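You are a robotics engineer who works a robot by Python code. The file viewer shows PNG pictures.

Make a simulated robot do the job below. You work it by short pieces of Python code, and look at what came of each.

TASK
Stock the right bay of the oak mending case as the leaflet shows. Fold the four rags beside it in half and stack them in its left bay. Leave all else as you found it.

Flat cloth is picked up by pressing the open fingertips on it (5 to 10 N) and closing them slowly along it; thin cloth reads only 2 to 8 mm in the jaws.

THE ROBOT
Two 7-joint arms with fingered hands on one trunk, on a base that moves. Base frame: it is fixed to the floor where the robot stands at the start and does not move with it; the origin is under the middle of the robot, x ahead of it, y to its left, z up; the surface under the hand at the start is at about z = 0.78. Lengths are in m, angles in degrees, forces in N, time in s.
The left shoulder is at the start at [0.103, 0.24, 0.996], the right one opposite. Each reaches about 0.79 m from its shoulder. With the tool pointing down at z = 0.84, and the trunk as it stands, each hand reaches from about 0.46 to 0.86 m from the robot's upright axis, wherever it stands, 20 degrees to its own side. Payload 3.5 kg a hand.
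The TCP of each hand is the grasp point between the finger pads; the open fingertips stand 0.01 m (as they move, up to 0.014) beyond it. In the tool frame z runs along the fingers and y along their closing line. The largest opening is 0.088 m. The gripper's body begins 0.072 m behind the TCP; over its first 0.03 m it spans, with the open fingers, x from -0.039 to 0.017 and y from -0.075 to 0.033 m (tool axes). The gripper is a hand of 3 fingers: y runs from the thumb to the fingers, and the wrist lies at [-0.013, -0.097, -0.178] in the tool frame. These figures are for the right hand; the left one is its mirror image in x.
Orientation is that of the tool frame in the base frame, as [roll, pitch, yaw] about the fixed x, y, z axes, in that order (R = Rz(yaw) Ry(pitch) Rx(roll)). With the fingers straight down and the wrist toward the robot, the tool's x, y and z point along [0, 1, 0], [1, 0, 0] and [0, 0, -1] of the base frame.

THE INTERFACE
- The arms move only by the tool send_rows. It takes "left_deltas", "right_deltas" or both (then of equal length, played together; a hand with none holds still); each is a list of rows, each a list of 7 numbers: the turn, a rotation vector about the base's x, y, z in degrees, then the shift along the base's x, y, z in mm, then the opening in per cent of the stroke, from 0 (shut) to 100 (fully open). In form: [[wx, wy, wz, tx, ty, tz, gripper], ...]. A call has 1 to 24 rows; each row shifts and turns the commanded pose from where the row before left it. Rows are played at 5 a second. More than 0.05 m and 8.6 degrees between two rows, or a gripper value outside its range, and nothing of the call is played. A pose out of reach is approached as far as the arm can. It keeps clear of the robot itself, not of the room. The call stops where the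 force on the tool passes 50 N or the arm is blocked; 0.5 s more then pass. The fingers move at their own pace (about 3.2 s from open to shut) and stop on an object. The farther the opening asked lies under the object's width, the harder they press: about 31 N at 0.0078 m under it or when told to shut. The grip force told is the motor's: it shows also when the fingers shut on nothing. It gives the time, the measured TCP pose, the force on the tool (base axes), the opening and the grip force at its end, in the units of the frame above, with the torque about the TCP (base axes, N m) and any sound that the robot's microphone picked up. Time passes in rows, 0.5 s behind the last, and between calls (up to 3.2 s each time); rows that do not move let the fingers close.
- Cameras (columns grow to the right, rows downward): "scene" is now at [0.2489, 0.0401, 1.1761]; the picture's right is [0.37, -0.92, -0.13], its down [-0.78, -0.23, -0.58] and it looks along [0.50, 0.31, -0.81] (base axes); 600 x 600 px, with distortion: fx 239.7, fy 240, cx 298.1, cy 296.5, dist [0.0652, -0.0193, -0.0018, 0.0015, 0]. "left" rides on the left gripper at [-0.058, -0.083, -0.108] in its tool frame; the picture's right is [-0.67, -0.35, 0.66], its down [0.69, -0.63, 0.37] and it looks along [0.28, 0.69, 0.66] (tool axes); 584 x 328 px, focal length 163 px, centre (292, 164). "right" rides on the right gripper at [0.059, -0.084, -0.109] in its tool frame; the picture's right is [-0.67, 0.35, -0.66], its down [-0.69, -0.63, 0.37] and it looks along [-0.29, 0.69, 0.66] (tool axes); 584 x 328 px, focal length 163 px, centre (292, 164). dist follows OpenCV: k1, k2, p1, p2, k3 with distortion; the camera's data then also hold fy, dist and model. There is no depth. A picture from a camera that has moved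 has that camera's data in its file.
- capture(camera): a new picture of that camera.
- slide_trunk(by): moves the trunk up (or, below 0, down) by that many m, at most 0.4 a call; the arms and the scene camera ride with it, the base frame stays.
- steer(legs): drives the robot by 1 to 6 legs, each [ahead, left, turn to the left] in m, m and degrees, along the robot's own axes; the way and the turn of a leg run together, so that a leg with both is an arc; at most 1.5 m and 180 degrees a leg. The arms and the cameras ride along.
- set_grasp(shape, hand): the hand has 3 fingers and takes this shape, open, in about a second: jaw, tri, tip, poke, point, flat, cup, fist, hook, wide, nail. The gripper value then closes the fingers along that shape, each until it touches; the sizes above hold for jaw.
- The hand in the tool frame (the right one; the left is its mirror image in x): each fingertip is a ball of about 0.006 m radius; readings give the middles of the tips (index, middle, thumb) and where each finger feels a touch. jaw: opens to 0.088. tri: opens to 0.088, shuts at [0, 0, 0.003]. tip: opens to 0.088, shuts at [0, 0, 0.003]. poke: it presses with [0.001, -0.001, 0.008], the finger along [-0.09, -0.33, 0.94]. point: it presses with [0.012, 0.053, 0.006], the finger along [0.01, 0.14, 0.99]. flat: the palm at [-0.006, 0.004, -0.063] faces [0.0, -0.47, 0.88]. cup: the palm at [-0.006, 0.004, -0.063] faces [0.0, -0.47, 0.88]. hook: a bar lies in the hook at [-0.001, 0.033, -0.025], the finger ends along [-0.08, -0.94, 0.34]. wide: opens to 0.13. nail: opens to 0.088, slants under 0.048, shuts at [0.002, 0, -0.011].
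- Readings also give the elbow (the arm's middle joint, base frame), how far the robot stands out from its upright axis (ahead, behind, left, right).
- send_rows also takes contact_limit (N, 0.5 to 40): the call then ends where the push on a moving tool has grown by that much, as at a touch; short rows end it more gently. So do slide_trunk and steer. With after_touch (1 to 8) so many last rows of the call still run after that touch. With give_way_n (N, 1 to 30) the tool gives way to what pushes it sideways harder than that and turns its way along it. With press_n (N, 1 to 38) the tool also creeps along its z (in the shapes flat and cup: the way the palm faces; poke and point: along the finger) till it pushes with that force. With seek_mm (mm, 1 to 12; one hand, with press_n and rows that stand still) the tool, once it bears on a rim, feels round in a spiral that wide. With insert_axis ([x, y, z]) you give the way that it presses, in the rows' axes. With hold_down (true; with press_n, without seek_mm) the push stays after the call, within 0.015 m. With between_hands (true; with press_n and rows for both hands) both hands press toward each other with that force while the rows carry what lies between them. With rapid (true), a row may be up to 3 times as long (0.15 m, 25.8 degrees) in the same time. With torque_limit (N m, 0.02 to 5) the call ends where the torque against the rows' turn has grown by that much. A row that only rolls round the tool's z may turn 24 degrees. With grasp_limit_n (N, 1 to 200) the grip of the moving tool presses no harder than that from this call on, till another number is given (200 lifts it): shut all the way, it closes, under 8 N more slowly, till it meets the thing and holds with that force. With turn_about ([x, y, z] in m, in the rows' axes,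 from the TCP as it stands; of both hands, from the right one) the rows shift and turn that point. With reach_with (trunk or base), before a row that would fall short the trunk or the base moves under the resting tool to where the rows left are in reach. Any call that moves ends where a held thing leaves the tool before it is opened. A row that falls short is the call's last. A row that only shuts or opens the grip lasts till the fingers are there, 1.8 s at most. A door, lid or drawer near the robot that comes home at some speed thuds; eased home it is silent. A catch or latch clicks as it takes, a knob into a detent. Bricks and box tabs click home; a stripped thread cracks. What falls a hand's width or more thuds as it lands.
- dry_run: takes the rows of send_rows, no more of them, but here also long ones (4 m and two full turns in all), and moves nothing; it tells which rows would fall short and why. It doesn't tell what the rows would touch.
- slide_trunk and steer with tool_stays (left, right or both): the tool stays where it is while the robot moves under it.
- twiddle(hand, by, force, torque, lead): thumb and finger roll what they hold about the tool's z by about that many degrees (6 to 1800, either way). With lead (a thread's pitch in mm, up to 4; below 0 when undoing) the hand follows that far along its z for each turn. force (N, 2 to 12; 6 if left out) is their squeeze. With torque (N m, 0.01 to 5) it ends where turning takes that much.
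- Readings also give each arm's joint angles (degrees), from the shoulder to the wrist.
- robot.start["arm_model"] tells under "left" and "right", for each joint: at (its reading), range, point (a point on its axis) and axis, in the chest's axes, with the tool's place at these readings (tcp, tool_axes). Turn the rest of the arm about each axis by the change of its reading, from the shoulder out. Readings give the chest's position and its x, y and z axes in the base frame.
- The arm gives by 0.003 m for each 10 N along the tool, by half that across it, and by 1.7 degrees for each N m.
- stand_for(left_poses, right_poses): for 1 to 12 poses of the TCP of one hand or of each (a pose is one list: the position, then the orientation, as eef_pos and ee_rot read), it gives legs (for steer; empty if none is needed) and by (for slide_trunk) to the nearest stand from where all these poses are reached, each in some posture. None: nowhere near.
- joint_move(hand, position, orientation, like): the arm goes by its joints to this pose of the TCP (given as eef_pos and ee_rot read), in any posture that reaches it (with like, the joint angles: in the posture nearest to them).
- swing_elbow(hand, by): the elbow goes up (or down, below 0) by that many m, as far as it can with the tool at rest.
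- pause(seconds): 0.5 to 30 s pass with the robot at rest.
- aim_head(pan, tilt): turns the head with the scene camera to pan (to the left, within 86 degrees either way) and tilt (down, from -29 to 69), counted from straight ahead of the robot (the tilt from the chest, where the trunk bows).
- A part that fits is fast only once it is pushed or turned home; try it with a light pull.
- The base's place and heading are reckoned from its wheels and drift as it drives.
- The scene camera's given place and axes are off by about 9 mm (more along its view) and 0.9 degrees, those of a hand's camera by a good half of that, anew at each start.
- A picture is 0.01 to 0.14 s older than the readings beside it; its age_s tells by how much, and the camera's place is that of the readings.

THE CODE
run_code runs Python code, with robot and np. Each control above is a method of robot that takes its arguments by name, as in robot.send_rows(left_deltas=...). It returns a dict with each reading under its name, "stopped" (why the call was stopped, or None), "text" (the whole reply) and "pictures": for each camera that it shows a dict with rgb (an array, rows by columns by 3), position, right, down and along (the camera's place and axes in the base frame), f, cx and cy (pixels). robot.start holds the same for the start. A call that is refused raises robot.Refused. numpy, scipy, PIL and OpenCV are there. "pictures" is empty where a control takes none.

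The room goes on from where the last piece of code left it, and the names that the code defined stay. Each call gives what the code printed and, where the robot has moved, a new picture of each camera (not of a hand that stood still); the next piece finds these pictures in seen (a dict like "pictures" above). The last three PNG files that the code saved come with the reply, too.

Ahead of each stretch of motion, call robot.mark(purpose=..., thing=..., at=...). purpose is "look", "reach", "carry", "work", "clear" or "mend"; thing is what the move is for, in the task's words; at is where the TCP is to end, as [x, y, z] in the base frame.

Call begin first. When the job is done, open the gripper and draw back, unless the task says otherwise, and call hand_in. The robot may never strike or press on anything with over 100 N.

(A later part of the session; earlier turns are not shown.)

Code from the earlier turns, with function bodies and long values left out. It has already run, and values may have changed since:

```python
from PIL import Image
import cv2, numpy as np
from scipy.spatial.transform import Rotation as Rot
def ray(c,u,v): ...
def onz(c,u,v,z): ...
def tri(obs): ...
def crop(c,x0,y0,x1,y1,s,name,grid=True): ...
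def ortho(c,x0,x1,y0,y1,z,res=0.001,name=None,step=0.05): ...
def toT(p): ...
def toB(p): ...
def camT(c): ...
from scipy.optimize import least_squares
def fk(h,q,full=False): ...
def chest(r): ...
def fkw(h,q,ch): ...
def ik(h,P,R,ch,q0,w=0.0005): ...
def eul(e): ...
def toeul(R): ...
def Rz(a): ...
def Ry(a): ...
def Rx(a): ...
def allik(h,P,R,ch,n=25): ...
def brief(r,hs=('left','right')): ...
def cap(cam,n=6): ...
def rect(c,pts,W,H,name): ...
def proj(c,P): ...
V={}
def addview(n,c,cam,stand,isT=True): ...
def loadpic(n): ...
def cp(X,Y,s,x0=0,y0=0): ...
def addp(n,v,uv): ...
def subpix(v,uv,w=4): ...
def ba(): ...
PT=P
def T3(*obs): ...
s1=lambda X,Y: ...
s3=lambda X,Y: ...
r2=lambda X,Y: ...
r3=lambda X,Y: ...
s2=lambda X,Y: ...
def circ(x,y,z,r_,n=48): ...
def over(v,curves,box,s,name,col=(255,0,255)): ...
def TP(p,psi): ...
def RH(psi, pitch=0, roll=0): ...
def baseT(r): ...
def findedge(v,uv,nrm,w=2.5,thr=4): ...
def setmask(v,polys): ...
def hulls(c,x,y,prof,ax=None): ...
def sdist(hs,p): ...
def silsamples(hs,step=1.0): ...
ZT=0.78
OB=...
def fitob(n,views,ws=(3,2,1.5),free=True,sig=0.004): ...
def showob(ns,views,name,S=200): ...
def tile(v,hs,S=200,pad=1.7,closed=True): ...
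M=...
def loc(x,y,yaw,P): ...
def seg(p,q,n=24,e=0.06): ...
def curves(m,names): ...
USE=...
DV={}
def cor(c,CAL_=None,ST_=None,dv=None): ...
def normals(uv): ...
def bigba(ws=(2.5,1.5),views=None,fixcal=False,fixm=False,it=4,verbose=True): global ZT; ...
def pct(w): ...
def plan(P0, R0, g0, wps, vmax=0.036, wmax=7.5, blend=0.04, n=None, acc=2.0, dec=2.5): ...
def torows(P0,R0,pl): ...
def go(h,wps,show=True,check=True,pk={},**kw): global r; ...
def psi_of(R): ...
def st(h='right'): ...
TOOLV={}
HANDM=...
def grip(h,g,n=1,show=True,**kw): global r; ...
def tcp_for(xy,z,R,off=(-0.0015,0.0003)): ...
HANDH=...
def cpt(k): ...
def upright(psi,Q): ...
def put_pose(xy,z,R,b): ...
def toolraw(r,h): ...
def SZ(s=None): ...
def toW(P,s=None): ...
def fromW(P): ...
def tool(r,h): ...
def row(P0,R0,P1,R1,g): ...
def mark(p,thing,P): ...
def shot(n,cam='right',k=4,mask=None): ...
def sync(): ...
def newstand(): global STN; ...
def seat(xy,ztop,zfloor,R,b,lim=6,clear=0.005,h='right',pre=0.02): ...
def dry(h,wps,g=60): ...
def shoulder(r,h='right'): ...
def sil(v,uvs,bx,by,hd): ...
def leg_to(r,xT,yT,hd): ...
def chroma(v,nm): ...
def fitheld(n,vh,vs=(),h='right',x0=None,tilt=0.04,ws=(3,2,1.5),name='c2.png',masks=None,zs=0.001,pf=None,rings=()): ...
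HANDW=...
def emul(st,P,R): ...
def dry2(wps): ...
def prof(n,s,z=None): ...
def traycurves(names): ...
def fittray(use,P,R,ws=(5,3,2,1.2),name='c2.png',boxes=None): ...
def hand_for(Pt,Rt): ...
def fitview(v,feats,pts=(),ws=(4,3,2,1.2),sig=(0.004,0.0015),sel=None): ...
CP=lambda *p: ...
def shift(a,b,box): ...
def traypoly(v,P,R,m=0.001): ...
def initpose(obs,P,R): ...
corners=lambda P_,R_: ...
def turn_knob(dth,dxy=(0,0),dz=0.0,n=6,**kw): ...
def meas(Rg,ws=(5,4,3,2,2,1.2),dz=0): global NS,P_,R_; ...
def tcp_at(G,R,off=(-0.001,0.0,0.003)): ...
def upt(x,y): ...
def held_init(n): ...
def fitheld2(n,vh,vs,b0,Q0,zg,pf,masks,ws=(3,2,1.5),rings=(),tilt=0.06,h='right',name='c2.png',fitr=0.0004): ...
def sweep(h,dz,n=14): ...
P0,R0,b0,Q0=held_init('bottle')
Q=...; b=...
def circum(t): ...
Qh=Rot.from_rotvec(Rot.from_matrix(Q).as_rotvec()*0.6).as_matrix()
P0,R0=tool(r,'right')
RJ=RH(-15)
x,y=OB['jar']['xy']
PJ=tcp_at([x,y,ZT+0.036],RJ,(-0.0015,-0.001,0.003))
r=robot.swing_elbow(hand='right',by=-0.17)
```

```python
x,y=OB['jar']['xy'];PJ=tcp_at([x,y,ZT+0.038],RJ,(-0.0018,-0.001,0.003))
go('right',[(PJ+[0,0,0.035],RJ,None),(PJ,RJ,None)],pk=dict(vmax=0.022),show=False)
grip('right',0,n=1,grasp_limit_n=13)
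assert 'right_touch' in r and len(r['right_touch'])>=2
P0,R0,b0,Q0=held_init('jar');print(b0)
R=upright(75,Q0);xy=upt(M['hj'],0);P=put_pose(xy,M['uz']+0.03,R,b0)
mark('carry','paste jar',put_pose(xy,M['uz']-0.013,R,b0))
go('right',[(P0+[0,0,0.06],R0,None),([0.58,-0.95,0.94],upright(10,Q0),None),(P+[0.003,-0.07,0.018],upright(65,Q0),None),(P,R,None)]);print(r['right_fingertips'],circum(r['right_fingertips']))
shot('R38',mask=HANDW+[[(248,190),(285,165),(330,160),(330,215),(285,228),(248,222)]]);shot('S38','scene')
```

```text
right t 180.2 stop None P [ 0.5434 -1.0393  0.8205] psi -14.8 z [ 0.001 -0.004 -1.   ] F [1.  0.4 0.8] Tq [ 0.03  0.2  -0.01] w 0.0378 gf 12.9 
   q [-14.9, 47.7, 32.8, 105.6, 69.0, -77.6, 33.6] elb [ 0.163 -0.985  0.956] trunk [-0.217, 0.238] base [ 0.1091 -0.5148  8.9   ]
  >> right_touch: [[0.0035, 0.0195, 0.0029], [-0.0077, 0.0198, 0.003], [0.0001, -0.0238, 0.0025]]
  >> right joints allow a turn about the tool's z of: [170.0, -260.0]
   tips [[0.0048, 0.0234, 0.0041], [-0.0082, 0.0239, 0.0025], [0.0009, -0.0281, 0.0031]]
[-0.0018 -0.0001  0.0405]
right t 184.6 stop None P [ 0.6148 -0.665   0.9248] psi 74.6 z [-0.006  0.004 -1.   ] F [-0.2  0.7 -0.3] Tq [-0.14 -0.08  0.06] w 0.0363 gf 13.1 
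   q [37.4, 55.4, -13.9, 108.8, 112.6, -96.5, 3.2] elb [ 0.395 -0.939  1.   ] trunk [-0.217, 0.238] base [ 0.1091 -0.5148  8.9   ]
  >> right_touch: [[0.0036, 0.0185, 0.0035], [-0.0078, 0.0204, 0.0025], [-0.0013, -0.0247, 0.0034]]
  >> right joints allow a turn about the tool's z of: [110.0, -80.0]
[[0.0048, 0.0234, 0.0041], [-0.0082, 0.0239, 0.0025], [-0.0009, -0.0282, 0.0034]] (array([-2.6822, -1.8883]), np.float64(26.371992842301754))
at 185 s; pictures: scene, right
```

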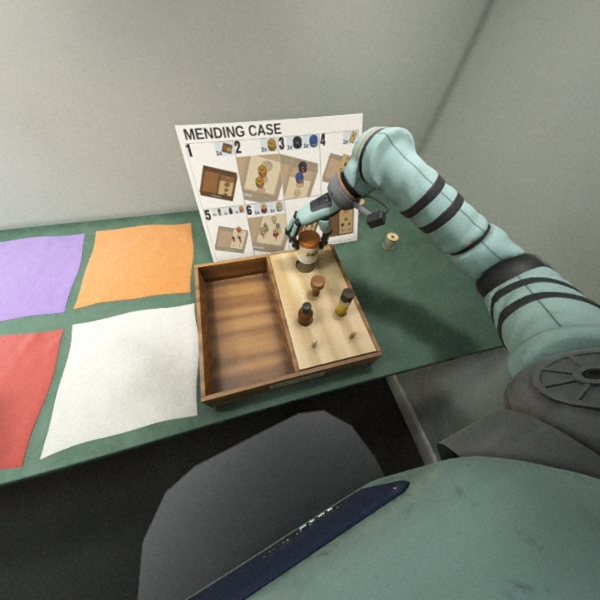

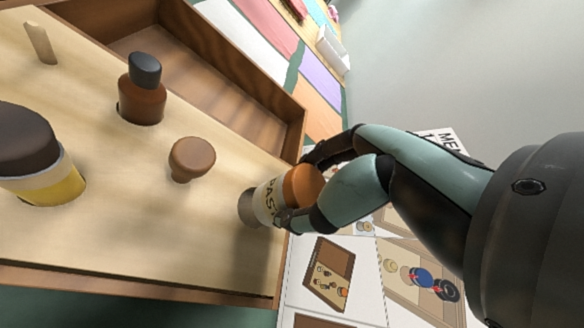

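```python
USE['R38']='uj uL uR uF Ro'.split()
bigba((2,1.5),verbose=False);sync();print(DV['R38'],{k:round(M[k],4) for k in('ux','uy','uyaw','uz')},upt(M['hj'],0))
b,Q=fitheld2('jar','R38',['S38'],b0,Q0,0.038,[(0.0228,0,0.0228,0.05),(0.0235,0.05,0.0235,0.059)],{'R38':HANDW},tilt=0.03,ws=(2.5,2,1.5))
over('R38',list(curves(M,USE['R38']).values()),(150,100,350,320),5,'c3.png');
```

```text
[-0.0004  0.0004 -0.0001  0.0001  0.     -0.0006] {'ux': 0.521, 'uy': -0.6642, 'uyaw': 3.1388, 'uz': 0.855} [ 0.6161 -0.6644]
held: at grip [-2.9765 -1.5814  2.9304] extra tilt [-0.6861  0.0111] bottom [-2.8366 -1.1927 40.9282] dr -0.4421538694096202 rings [] {'R38': 95, 'S38': 95}
at 185 s; pictures: c2.png, c3.png
```

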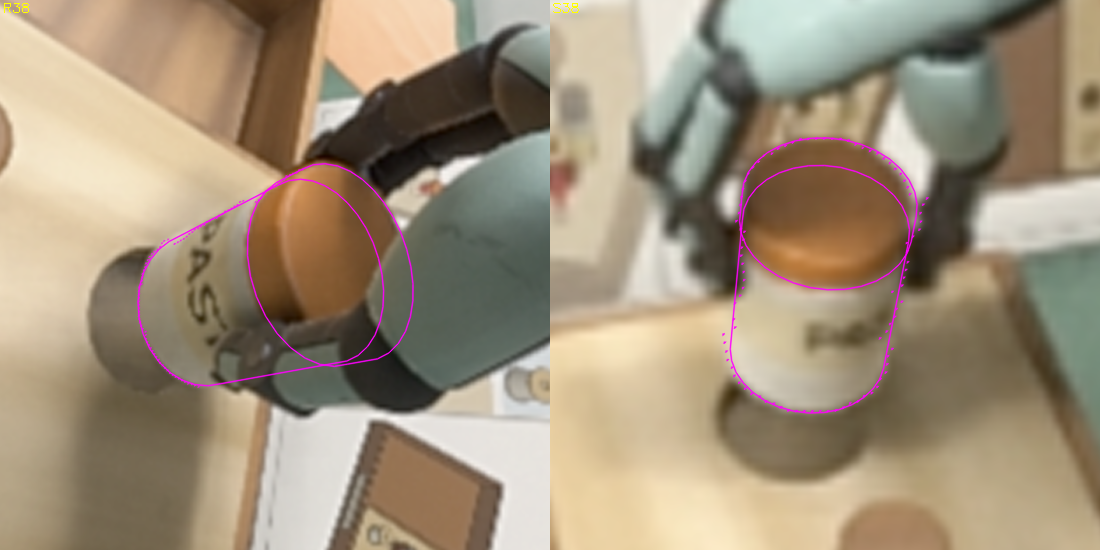

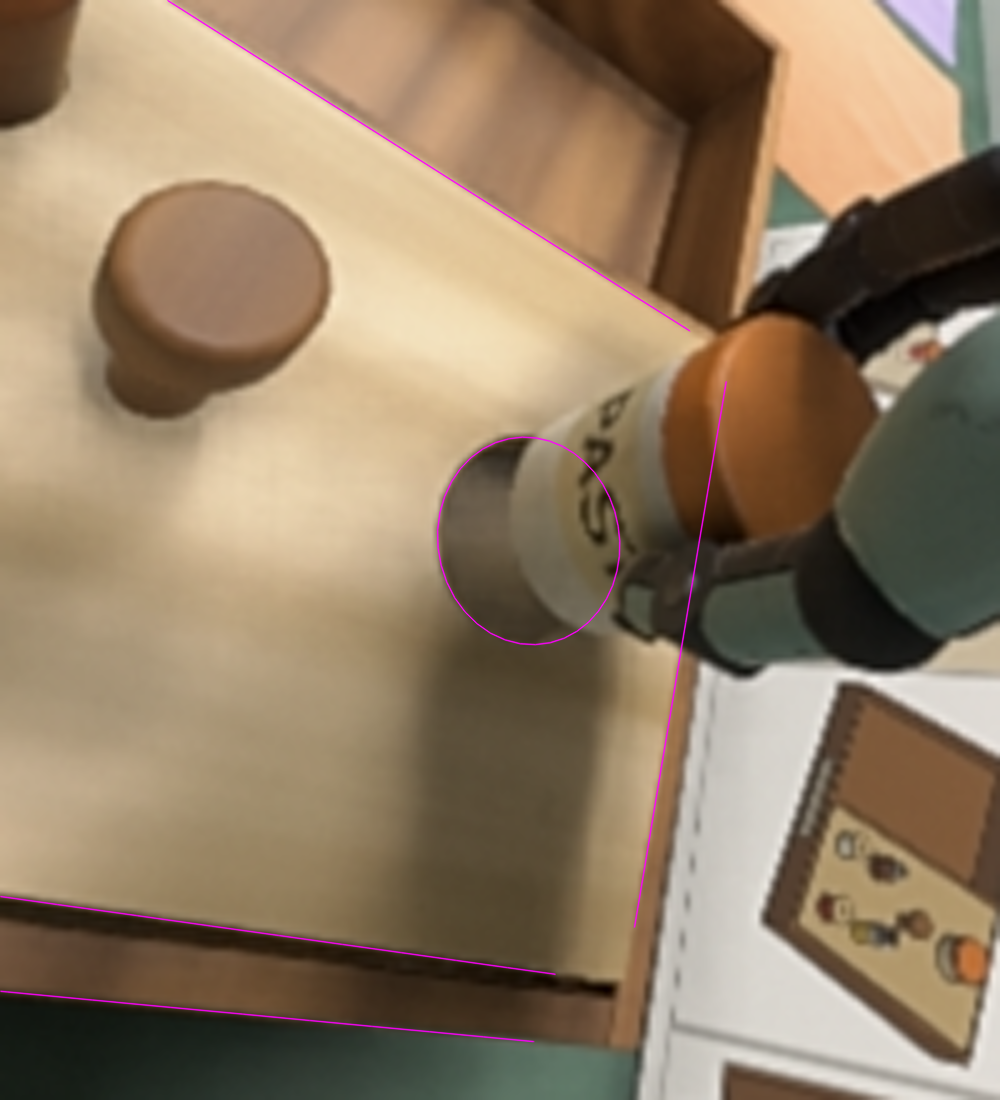

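```python
seat(upt(M['hj'],0),M['uz'],M['uz']-0.012,upright(75,Q),b,pre=0.008,lim=5.5)
```

```text
above [ 0.6165 -0.6645  0.8606]
right t 187.2 stop None P [ 0.6137 -0.662   0.8826] psi 75.1 z [ 0.007 -0.009 -1.   ] F [-0.5 -0.7  1.1] Tq [ 0.05 -0.06  0.01] w 0.036 gf 13.0 
   q [33.4, 51.2, -14.4, 107.8, 106.2, -94.7, -1.3] elb [ 0.383 -0.93   0.973] trunk [-0.217, 0.238] base [ 0.1091 -0.5148  8.9   ]
  >> right_touch: [[0.0044, 0.0199, 0.0039], [-0.0082, 0.0193, 0.0026], [0.0003, -0.0247, 0.0033]]
  >> right joints allow a turn about the tool's z of: [100.0, -240.0]
bottom [ 0.6164 -0.6642  0.8417] aim [ 0.6161 -0.6644] 0.8430495606871821
at 187 s; pictures: scene, right
```

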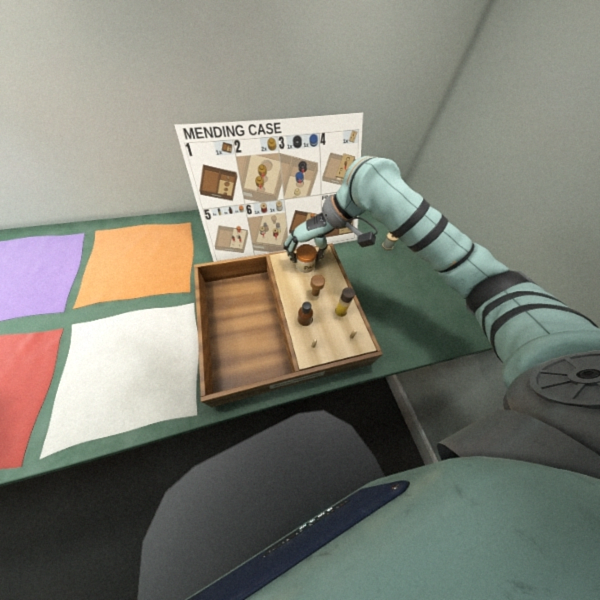

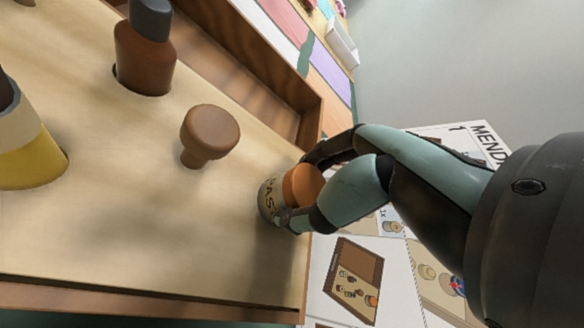

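```python
fitob('red',['R9','R11','R12','R14','R33'],free=False);fitob('white',['R9','R11','R14','R37','S33'],free=False)
lb,lt=PT['lBR'],PT['lTR'];print(lb,lt)
LF=np.concatenate([seg(lb+[0,d,0],lt+[0,d,0],60,0) for d in np.arange(0,0.12,0.005)])
def camclear(P,R):
    ce=P+R@np.array([0.0625,-0.092,-0.117]);wr=P+R@np.array([-0.013,-0.085,-0.155]);pa=P+R@np.array([-0.008,-0.04,-0.09]);br=P+R@np.array([0.05,-0.10,-0.15])
    d=lambda p:np.linalg.norm(LF-p,axis=1).min()
    return np.round([d(ce)-0.03,d(wr)-0.045,d(pa)-0.035,d(br)-0.015],3)
x,y=OB['red']['xy']
for psi,pi_,ro in[(0,0,0),(10,0,0),(10,6,0),(15,8,0),(20,8,0),(10,6,5),(20,10,0),(25,10,0),(5,5,8)]:
    R=RH(psi,pi_,ro);P=tcp_at([x,y,ZT+0.024],R)
    print(psi,pi_,ro,camclear(P,R),dry('right',[([0.63,-0.72,0.96],RH(70)),([0.72,-0.95,0.93],RH(25)),(P+[0,0,0.06],R),(P,R)])[:130])
```

```text
red [ 0.857  -0.9136  0.0148  0.0396  0.0148] {'R9': 155, 'R11': 132, 'R12': 243, 'R14': 143, 'R33': 259}
white [ 0.6877 -0.9485  0.0161  0.0408  0.0148] {'R9': 181, 'R11': 115, 'R14': 155, 'R37': 100, 'S33': 53}
[ 0.7284 -0.8644  0.7848] [ 0.879  -0.8629  1.0459]
0 0 0 [0.008 0.035 0.026 0.046] right hand would fall short: row 4 (row 4: the arm is stretched; short by 0.009 m and 0.0 degrees; the last pose is in reach with 
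10 0 0 [0.016 0.045 0.033 0.055] right hand would fall short: row 4 (row 4: the arm is stretched; short by 0.05 m and 0.0 degrees; the last pose is in reach with t
10 6 0 [0.022 0.053 0.032 0.063] every row is in reach
15 8 0 [0.028 0.061 0.037 0.07 ] right hand would fall short: row 4 (row 4: the arm is stretched; short by 0.006 m and 0.0 degrees; the last pose is in reach with 
20 8 0 [0.034 0.066 0.042 0.076] right hand would fall short: row 4 (row 4: the arm is stretched; short by 0.037 m and 0.0 degrees; the last pose is in reach with 
10 6 5 [0.025 0.062 0.041 0.067] right hand would fall short: row 4 (row 4: the arm is stretched; short by 0.03 m and 0.0 degrees; the last pose is in reach with t
20 10 0 [0.035 0.069 0.042 0.078] right hand would fall short: row 4 (row 4: the arm is stretched; short by 0.026 m and 0.0 degrees; the last pose is in reach with 
25 10 0 [0.042 0.075 0.047 0.084] right hand would fall short: row 4 (row 4: the arm is stretched; short by 0.06 m and 0.0 degrees; the last pose is in reach with t
5 5 8 [0.022 0.062 0.041 0.064] right hand would fall short: row 4 (row 4: the arm is stretched; short by 0.03 m and 0.0 degrees; the last pose is in reach with t
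at 187 s; pictures: scene
```

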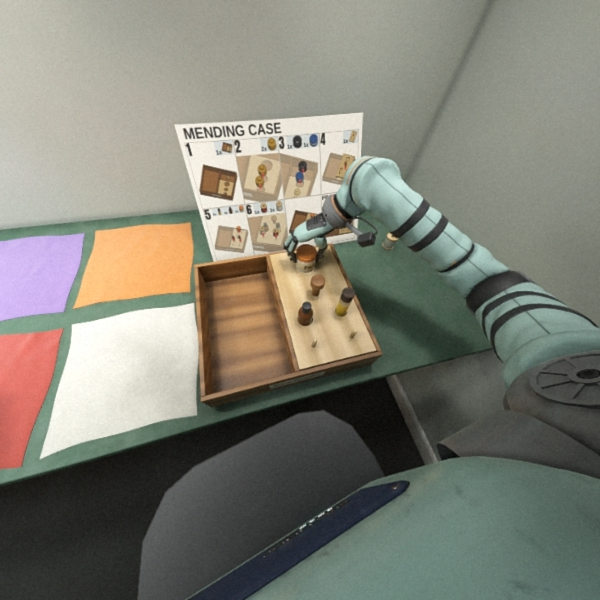

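```python
RS=RH(8,9,0);x,y=OB['red']['xy'];PS=tcp_at([x,y,ZT+0.024],RS);print(camclear(PS,RS),camclear(PS+[0,0,0.06],RS))
print(dry('right',[([0.63,-0.72,0.96],RH(70)),([0.72,-0.95,0.93],RH(25)),(PS+[0,0,0.06],RS),(PS+[0.004,0,-0.002],RS)]))
P0,R0=tool(r,'right')
mark('clear','paste jar',P0+[0,0,0.06])
grip('right',pct(0.064),show=False)
mark('reach','red spool',PS)
go('right',[(P0+[0,0,0.06],R0,None),([0.65,-0.82,0.945],RH(50),pct(0.056)),([0.75,-0.95,0.92],RH(15,6),pct(0.054)),(PS+[-0.004,-0.003,0.06],RS,pct(0.054))],pk=dict(blend=0.03))
shot('R39',mask=HANDM)
OB['red']['s']=[0.0161,0.041,0.0138];fitob('red',['R39','R12','R33'],sig=0.0007,ws=(1.5,1.2))
showob(['red'],['R39','R12','R33'],'c1.png',400)
```

```text
[0.022 0.053 0.031 0.064] [0.052 0.075 0.032 0.094]
every row is in reach
right t 193.2 stop None P [ 0.8525 -0.9152  0.8666] psi 7.7 z [ 0.15   0.022 -0.988] F [-0.6 -0.9  0.7] Tq [ 0.   -0.1   0.04] w 0.0546 gf 0.1 
   q [51.1, 48.6, -3.5, 45.1, 70.8, -60.8, -1.8] elb [ 0.446 -0.895  1.021] trunk [-0.217, 0.238] base [ 0.1091 -0.5148  8.9   ]
  >> right joints allow a turn about the tool's z of: [80.0, -20.0]
red [ 0.8575 -0.914   0.0153  0.0381  0.0134] {'R39': 92, 'R12': 133, 'R33': 144}
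at 193 s; pictures: scene, right, c1.png
```

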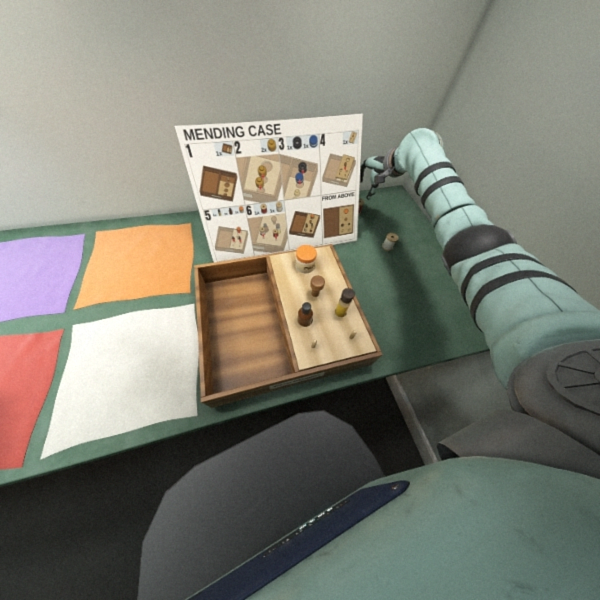

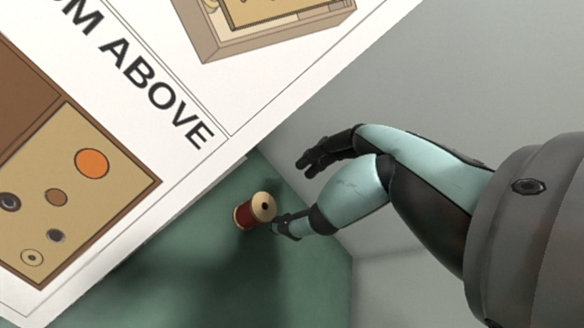

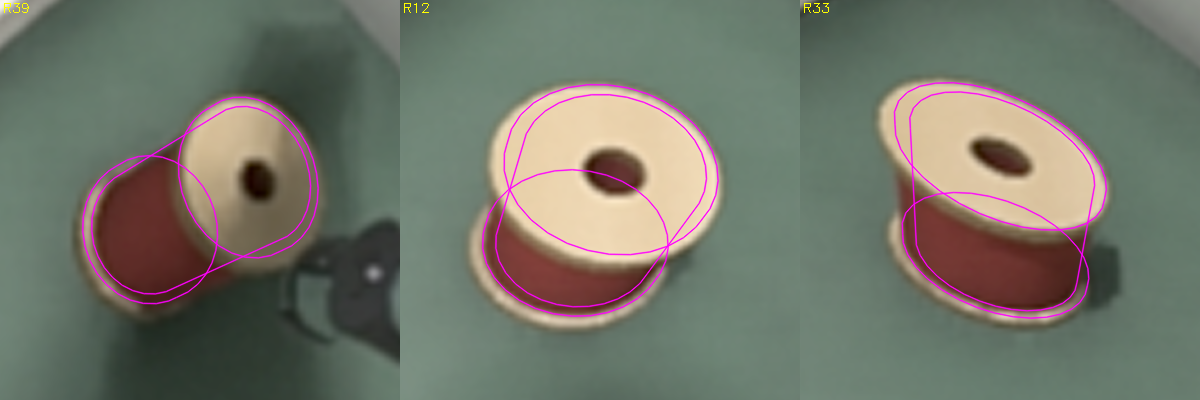

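```python
def fitring(views,x0,ws=(2.5,2,1.2),rings=((0.0045,),(0.0163,))):
    x=np.array(x0,float);cs={v:cor(v) for v in views}
    for w in ws:
        E=[]
        for v in views:
            for i in range(2):
                if i==1 and w>2.1: continue
                u=proj(cs[v],circ(x[0],x[1],x[2],x[3+i],41));nn=normals(u);p,ok=findedge(v,u,nn,w)
                if ok.sum()>3:E.append((v,i,p[ok],nn[ok],ok))
        xi=x.copy();x=least_squares(lambda x:np.concatenate([((proj(cs[v],circ(x[0],x[1],x[2],x[3+i],41))[ok]-p)*nn).sum(1)/0.4 for v,i,p,nn,ok in E]+[(x-xi)/0.005]),x,loss='soft_l1',x_scale=1e-3).x
    print(x);return x
xr=fitring(['R39','R12','R33','R9'],[0.8555,-0.914,0.8205,0.0045,0.0163])
xw=fitring(['R9','R11','R14','R37'],[0.6877,-0.9485,0.8205,0.0045,0.0163])
for n,x_ in(('red',xr),('white',xw)): OB[n]['xy']=list(x_[:2]);OB[n]['s']=[x_[4],x_[2]-ZT,x_[4]-0.0018]
showob(['red','white'],['R39','R12','R9','R14'],'c1.png',300)
```

```text
[ 0.8548 -0.9143  0.8197  0.004   0.0163]
[ 0.6878 -0.9484  0.82    0.0042  0.0162]
at 193 s; pictures: c1.png
```

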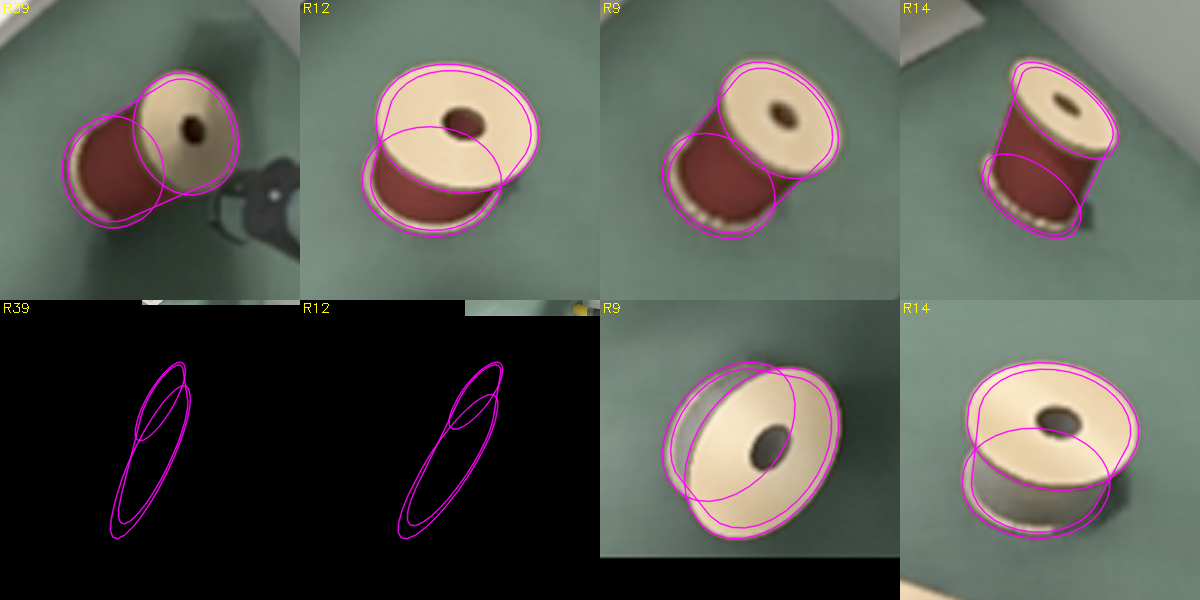

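```python
x,y=OB['red']['xy'];PS=tcp_at([x,y,ZT+0.0225],RS,(-0.0018,-0.001,0.003))
go('right',[(PS+[0,0,0.035],RS,None),(PS,RS,None)],pk=dict(vmax=0.02),show=False)
Pn,Rn=tool(r,'right');print(Pn-PS);assert np.linalg.norm(Pn-PS)<0.003 and not r['stopped']
grip('right',0,n=1,grasp_limit_n=10)
assert 'right_touch' in r and len(r['right_touch'])>=2
P0,R0,b0,Q0=held_init('red');print(b0)
R=upright(95,Q0);xy=upt(0.1048,0.04);P=put_pose(xy,M['uz']+0.031+0.02,R,b0)
mark('carry','red spool',put_pose(xy,M['uz'],R,b0))
go('right',[(P0+[-0.003,-0.002,0.05],R0,None),([0.72,-0.96,0.91],upright(15,Q0),None),([0.47,-0.86,0.94],upright(68,Q0),None),(P+[0,-0.06,0.008],upright(92,Q0),None),(P,R,None)],pk=dict(vmax=0.04));print(r['right_fingertips'],circum(r['right_fingertips']))
shot('R40',mask=HANDH+[[(258,190),(285,165),(330,160),(330,215),(285,228),(258,222)]]);shot('S40','scene')
```

```text
[ 0.0004 -0.0001 -0.0001]
right t 196.8 stop None P [ 0.8553 -0.9128  0.8055] psi 8.4 z [ 0.157  0.019 -0.987] F [-0.  -0.5  0.6] Tq [-0.01  0.06  0.12] w 0.0214 gf 7.3 
   q [53.1, 43.7, -3.1, 31.8, 71.2, -50.1, -16.4] elb [ 0.457 -0.872  1.013] trunk [-0.217, 0.238] base [ 0.1091 -0.5148  8.9   ]
  >> right_touch: [[0.0021, 0.0103, 0.0031], [-0.0088, 0.0122, 0.0014], [-0.0008, -0.0147, 0.0033]]
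  >> right joints allow a turn about the tool's z of: [70.0, 0.0]
   tips [[0.0045, 0.0138, 0.0029], [-0.0103, 0.0167, 0.0027], [0.0002, -0.0184, 0.0018]]
[-0.0013 -0.0047  0.0251]
right t 201.5 stop None P [ 0.4145 -0.7026  0.9325] psi 94.9 z [-0.008  0.161 -0.987] F [0.7 0.4 0.7] Tq [-0.05  0.05  0.12] w 0.0214 gf 7.1 
   q [-4.7, 65.0, 14.2, 140.6, 131.8, -88.3, -18.6] elb [ 0.235 -1.018  1.012] trunk [-0.217, 0.238] base [ 0.1091 -0.5148  8.9   ]
  >> right_touch: [[0.0031, 0.0102, 0.0014], [-0.0084, 0.0126, 0.0028], [-0.0011, -0.0137, 0.0028]]
  >> right joints allow a turn about the tool's z of: [10.0, -150.0]
[[0.0052, 0.013, 0.0029], [-0.0089, 0.0156, 0.0029], [0.0002, -0.0184, 0.0018]] (array([-4.7655, -1.5112]), np.float64(17.603623106241386))
at 202 s; pictures: scene, right
```

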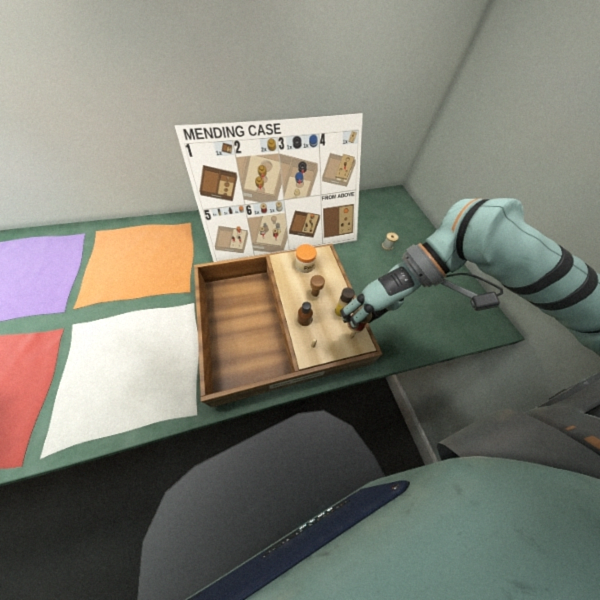

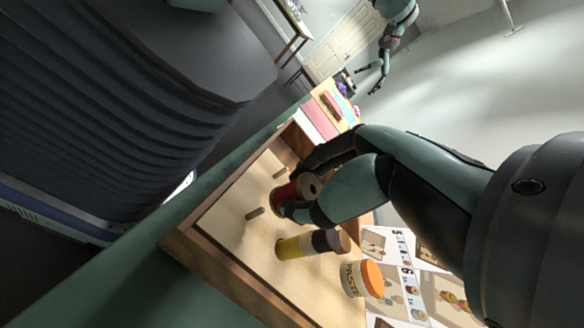

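```python
USE['R40']='uB uL Fo Ro'.split()
bigba((2,1.5),verbose=False);sync();print(DV['R40'],{k:round(M[k],4) for k in('ux','uy','uyaw','uz')})
s=OB['red']['s']
b0c=b0+[-0.002,0,0]
b,Q=fitheld2('red','R40',[],b0c,Q0,0.0225,prof('red',s,0.0),{'R40':HANDH},tilt=0.05,ws=(3,2,1.5,1.2),rings=[(0.0042,s[1]),(s[0],s[1])])
def pinhull(v,sy): return hulls(cor(v),*upt(0.1048,sy*0.04),prof('pinA',[0.0035,0.0307],M['uz']))
Image.fromarray(np.vstack([np.hstack([tile(v,pinhull(v,sy),300,2.0) for v in('R34','R36','R40','S37')]) for sy in(1,-1)])).save('c3.png')
crop(V['R40'],235,155,335,235,11,'c1.png')
```

```text
[-0.0005 -0.0003 -0.0003 -0.     -0.0003 -0.0001] {'ux': 0.521, 'uy': -0.6642, 'uyaw': 3.1386, 'uz': 0.8554}
held: at grip [-6.8983  1.2887  2.503 ] extra tilt [-1.5603 -0.0519] bottom [-6.8398 -1.6636 24.8083] dr 0.19677364154913107 rings [ 3.4601 20.3141] {'R40': 59}
at 202 s; pictures: c2.png, c3.png, c1.png
```

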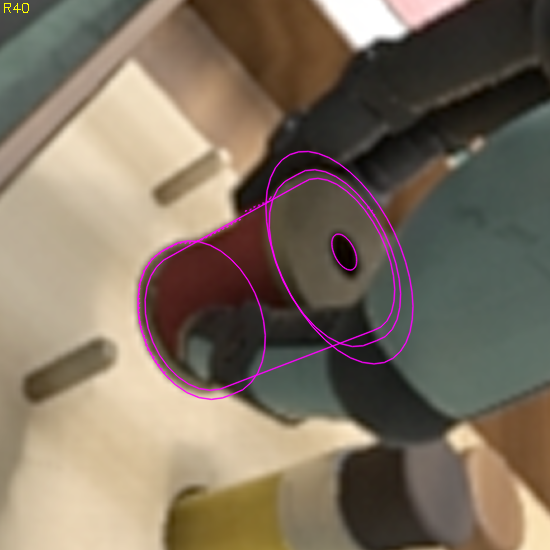

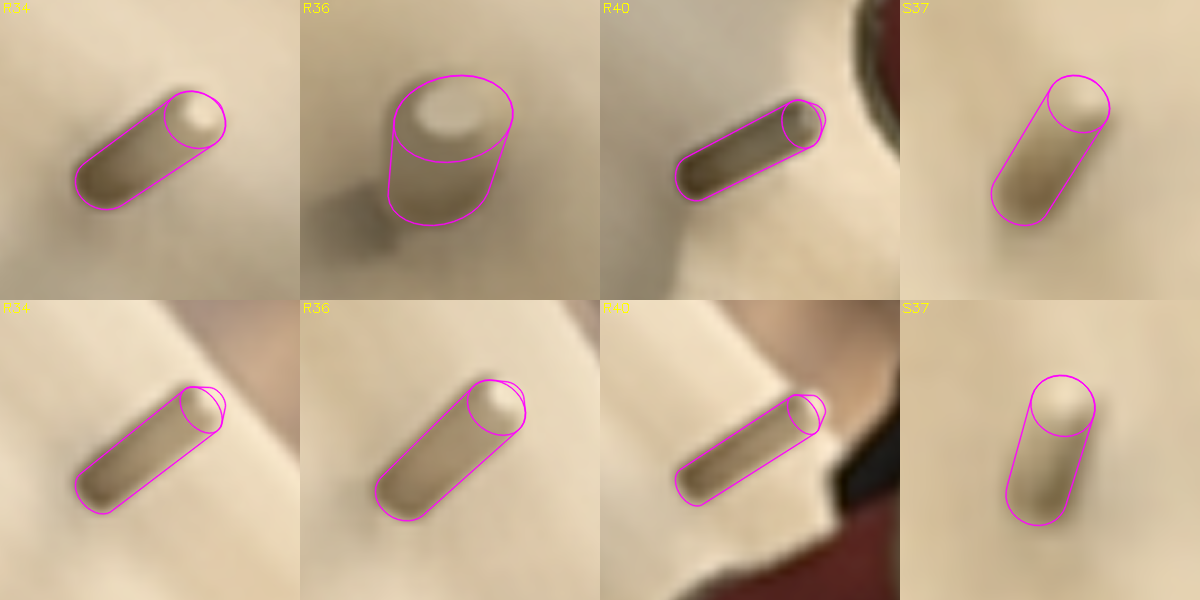

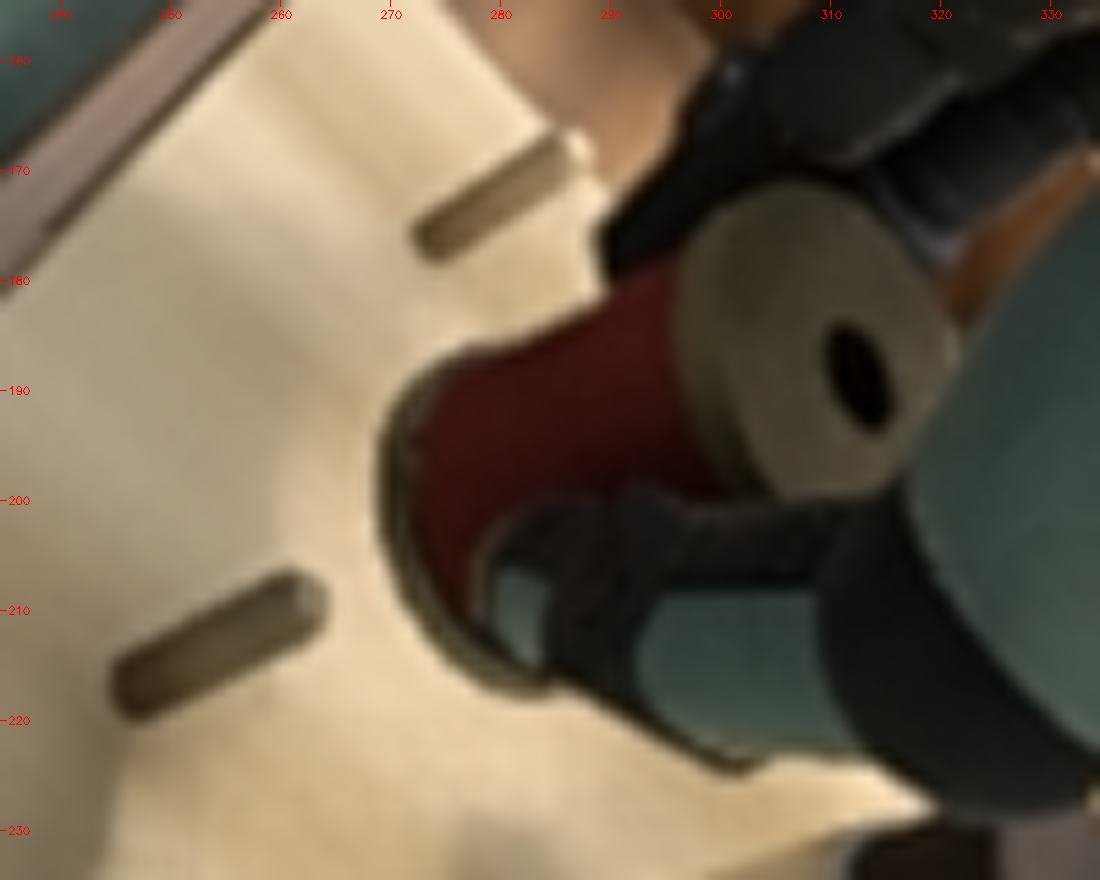

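```python
def fitspool(vh,b0,Q0,zg,s,bore,sil,zs=0.0007,h='right',sv=None,name='c2.png'):
    P,R,tips=TOOLV[vh][h];c=cor(vh);g0=b0-Q0@[0,0,zg];x0=np.r_[g0,0,0];pf=prof('red',s,0.0)
    QQ=lambda x:Q0@Rot.from_rotvec([x[3],x[4],0]).as_matrix()
    AX=lambda x:(lambda A:(np.array(A)-[0,0,zg])@(R@QQ(x)@np.diag([1,-1,-1.])).T+P+R@x[:3])
    H=lambda x,c=c:hulls(c,0,0,pf,ax=AX(x))
    x=x0.copy();E=np.array(sil)
    for it in range(3):
        f=lambda x:np.r_[sdist(H(x),E)/(0.3 if it==0 else 0.6),(proj(c,AX(x)([[0,0,s[1]]]))[0]-bore)/0.15,(x[:2]-x0[:2])/0.005,(x[2]-x0[2])/zs,x[3:]/0.08]
        sol=least_squares(f,x,loss='soft_l1',x_scale=1e-3);x=sol.x
        u,nn=silsamples(H(x));p,ok=findedge(vh,u,nn,1.0);near=np.linalg.norm(p[:,None]-np.array(sil)[None],axis=2).min(1)<4;E=p[ok&near]
    Q=QQ(x);b=x[:3]+Q@[0,0,zg];print('grip',x[:3]*1000,'extra tilt',np.degrees(x[3:]),'bottom',b*1000,'cost',round(sol.cost,1),'tip dist',[round(np.linalg.norm(np.cross(t-x[:3],Q[:,2]))*1000,1) for t in tips])
    ims=[tile(vh,H(x)+[proj(c,AX(x)(circ(0,0,s[1],0.0042)))],600,1.5)]
    if sv: ims.append(tile(sv,H(x,cor(sv)),600,2))
    Image.fromarray(np.hstack(ims)).save(name);return b,Q
c11=lambda X,Y:cp(X,Y,11,235,155)
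sil=[c11(*p) for p in[(376,480),(385,420),(420,372),(470,345),(385,550),(415,620),(460,670),(520,697),(560,322),(600,302),(790,177),(850,190),(900,240),(935,300),(720,205)]]
setmask('R40',[])
for zs in(0.01,0.0007): b,Q=fitspool('R40',b0,Q0,0.0225,s,c11(860,379),sil,zs,sv='S40')
```

```text
grip [-6.1511  0.2189  1.2217] extra tilt [-4.0617 -0.3077] bottom [-6.1926 -1.757  23.6347] cost 11.2 tip dist [np.float64(17.2), np.float64(15.7), np.float64(19.6)]
grip [-6.3515  0.5529  1.5809] extra tilt [-3.4493 -0.0526] bottom [-6.293  -1.6625 23.9715] cost 12.4 tip dist [np.float64(17.0), np.float64(15.3), np.float64(19.9)]
at 202 s; pictures: c2.png
```

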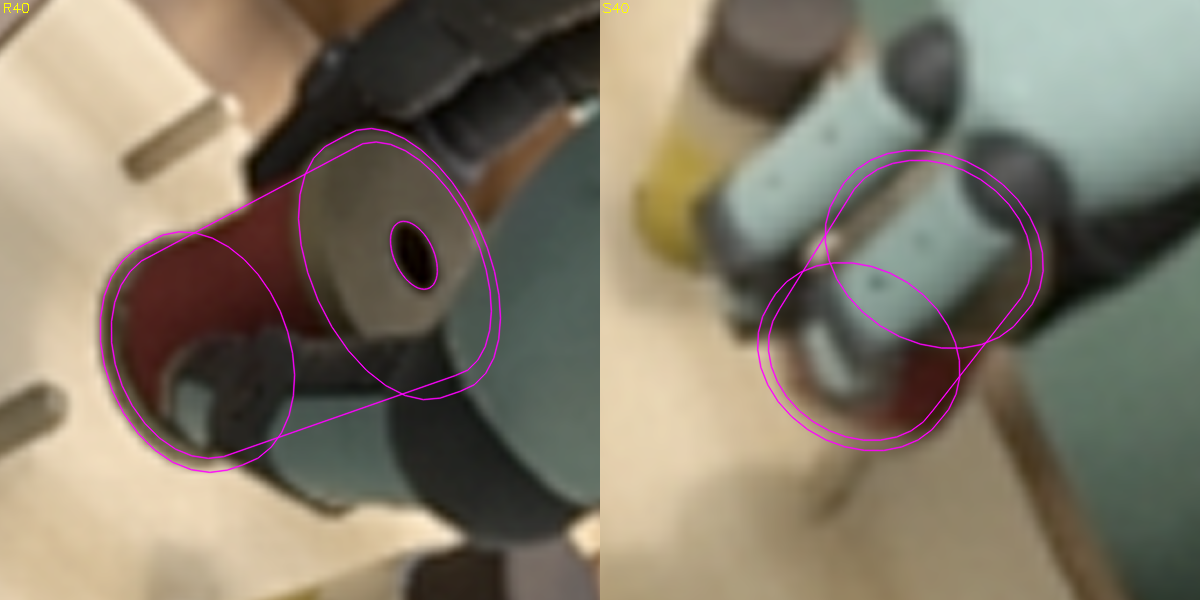

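```python
def fitspool(vh,b0,Q0,zg,s,bore,sil,zs=0.0015,h='right',sv=None,name='c2.png',touch=None):
    P,R,tips=TOOLV[vh][h];c=cor(vh);g0=b0-Q0@[0,0,zg];x0=np.r_[g0,0,0,0];pf=prof('red',s,0.0)
    QQ=lambda x:Q0@Rot.from_rotvec([x[3],x[4],0]).as_matrix()
    AX=lambda x:(lambda A:(np.array(A)-[0,0,zg])@(R@QQ(x)@np.diag([1,-1,-1.])).T+P+R@x[:3])
    H=lambda x,c=c:hulls(c,0,0,[(a+x[5],b_,c_+x[5],d) for a,b_,c_,d in pf],ax=AX(x))
    D=lambda x,T:np.array([np.linalg.norm(np.cross(t-x[:3]+[0,0.0004,0],QQ(x)[:,2])) for t in np.array(T)])
    x=x0.copy();E=np.array(sil)
    for it in range(3):
        def f(x):
            o=[sdist(H(x),E)/(0.4 if it==0 else 0.8),(proj(c,AX(x)([[0,0,s[1]]]))[0]-bore)/0.2,(x[:2]-x0[:2])/0.005,[(x[2]-x0[2])/zs],x[3:5]/0.08,[x[5]/0.0003]]
            for T in(tips,touch):
                if T is not None: d=D(x,T);o.append((d-d.mean())/0.0007)
            return np.concatenate(o)
        sol=least_squares(f,x,x_scale=1e-3);x=sol.x
        u,nn=silsamples(H(x));p,ok=findedge(vh,u,nn,1.0);near=np.linalg.norm(p[:,None]-np.array(sil)[None],axis=2).min(1)<4;E=p[ok&near]
    Q=QQ(x);b=x[:3]+Q@[0,0,zg];print('grip',x[:3]*1000,'extra tilt',np.degrees(x[3:5]),'dr',round(x[5]*1000,2),'bottom',b*1000,'cost',round(sol.cost,1),'tip dist',D(x,tips)*1000)
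    ims=[tile(vh,H(x)+[proj(c,AX(x)(circ(0,0,s[1],0.0042)))],600,1.5)]
    if sv: ims.append(tile(sv,H(x,cor(sv)),600,2))
    Image.fromarray(np.hstack(ims)).save(name);return b,Q
b,Q=fitspool('R40',b0,Q0,0.0225,s,c11(860,379),sil,sv='S40',touch=r['right_touch'])
R=upright(95,Q);xy=upt(0.1048,0.04);ZP=M['uz']+0.0307
P=put_pose(xy,ZP+0.004,R,b)
go('right',[(P,R,None)],pk=dict(vmax=0.008,wmax=2));print(r['right_fingertips'],circum(r['right_fingertips']))
shot('R41');shot('S41','scene');DV['R41']=DV['R40'].copy()
crop(V['R41'],235,155,335,235,11,'c1.png');crop(V['S41'],325,295,385,355,12,'c3.png')
```

```text
grip [-5.5645 -0.4994  0.4271] extra tilt [-4.4766 -0.3885] dr -0.23 bottom [-5.6376 -2.313  22.8538] cost 10.3 tip dist [17.7051 16.9753 18.2692]
right t 202.9 stop None P [ 0.4107 -0.704   0.9126] psi 94.7 z [-0.014  0.083 -0.996] F [-0.2 -0.1  1.5] Tq [-0.08 -0.03  0.03] w 0.0214 gf 6.5 
   q [-3.7, 65.2, 9.9, 141.6, 126.5, -89.6, -15.6] elb [ 0.239 -1.016  1.01 ] trunk [-0.217, 0.238] base [ 0.1091 -0.5148  8.9   ]
  >> right_touch: [[0.0029, 0.0108, 0.0014], [-0.0088, 0.0122, 0.003], [-0.0013, -0.0144, 0.0026]]
  >> right joints allow a turn about the tool's z of: [0.0, -160.0]
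[[0.0052, 0.013, 0.0029], [-0.0089, 0.0156, 0.0029], [0.0002, -0.0184, 0.0018]] (array([-4.7655, -1.5112]), np.float64(17.603623106241386))
at 203 s; pictures: scene, right, c2.png, c1.png, c3.png
```

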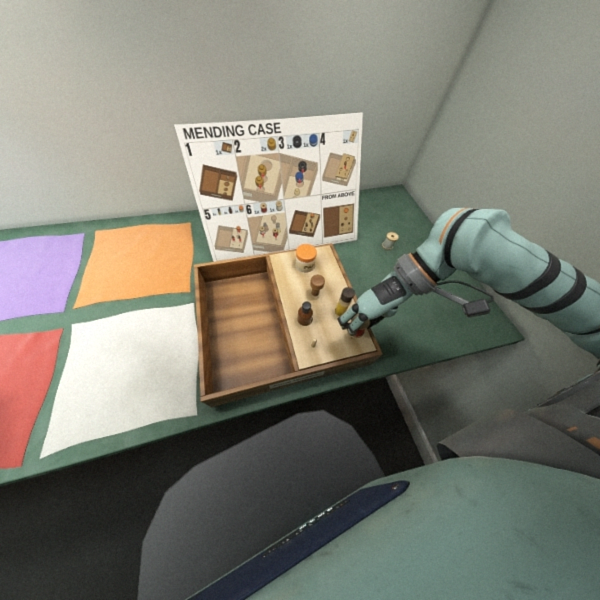

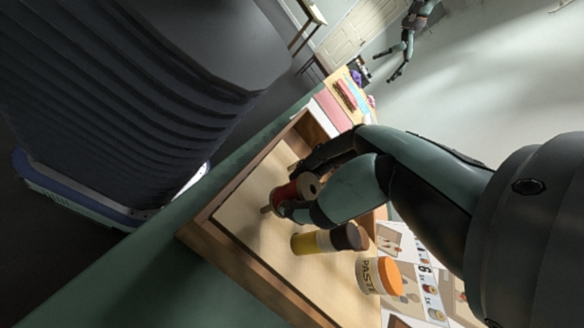

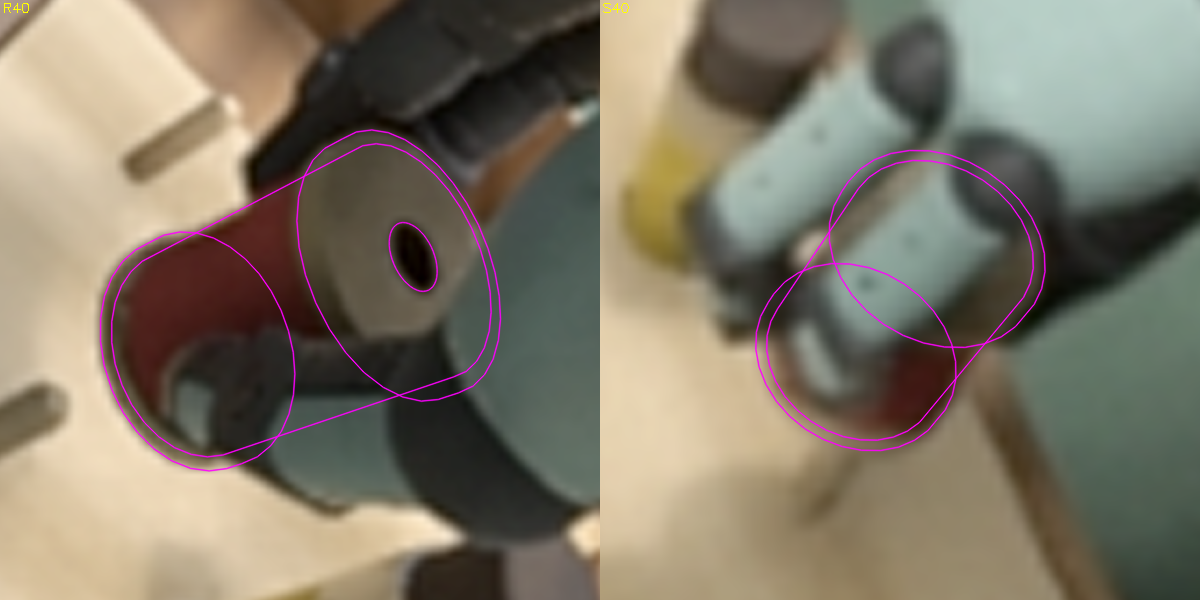

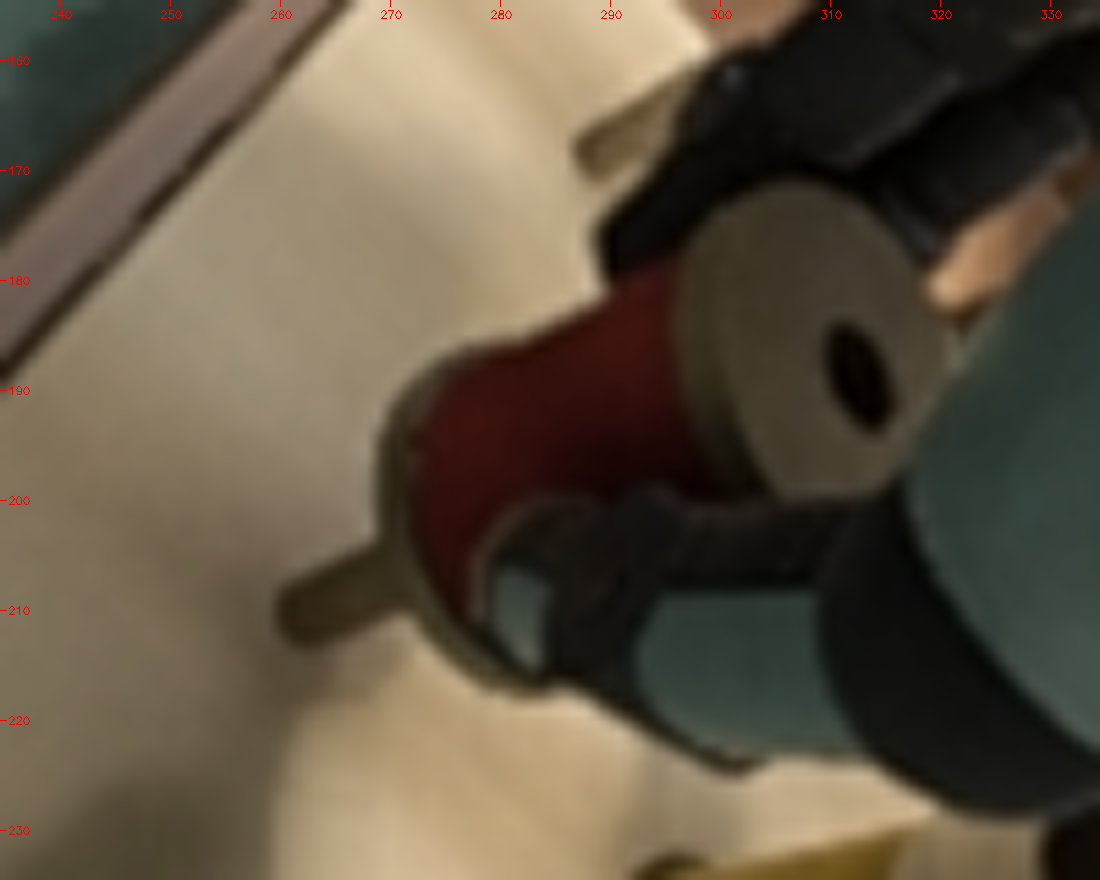

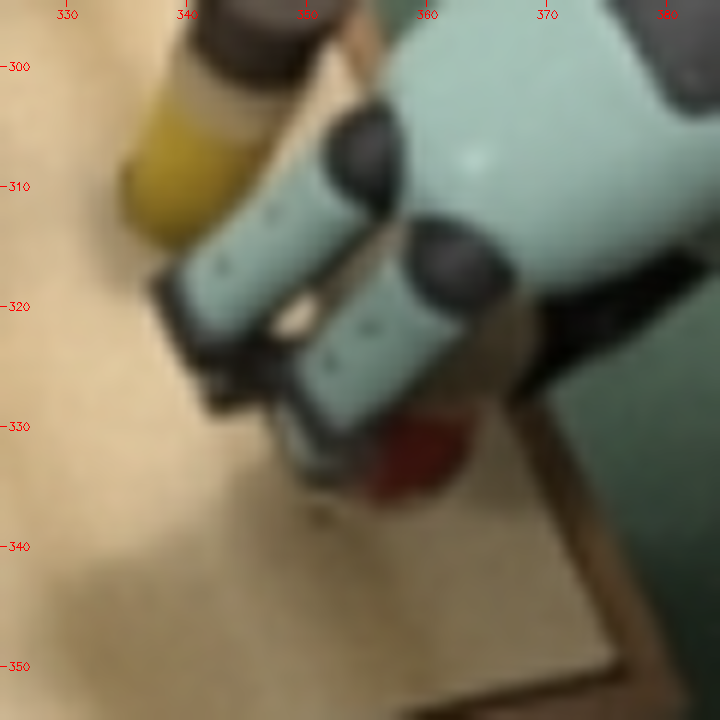

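```python
go('right',[(put_pose(xy,M['uz']-0.002,R,b),R,None)],pk=dict(vmax=0.004,acc=3),contact_limit=5)
Pn,Rn=tool(r,'right');print('bottom',Pn+Rn@b,xy,M['uz'])
```

```text
right t 205.8 stop None P [ 0.4105 -0.7039  0.8784] psi 95.1 z [-0.005  0.073 -0.997] F [-0.2 -1.4  4.7] Tq [-0.02 -0.08  0.01] w 0.0211 gf 10.4 
   q [-5.2, 61.2, 5.1, 139.8, 119.9, -89.6, -19.7] elb [ 0.227 -1.008  0.99 ] trunk [-0.217, 0.238] base [ 0.1091 -0.5148  8.8   ]
  >> right_touch: [[0.0027, 0.0089, 0.0026], [-0.009, 0.0122, 0.0017], [-0.0005, -0.0143, 0.0036]]
  >> right joints allow a turn about the tool's z of: [10.0, -160.0]
bottom [ 0.4162 -0.704   0.8554] [ 0.4161 -0.7039] 0.8554268761040669
at 206 s; pictures: scene, right
```

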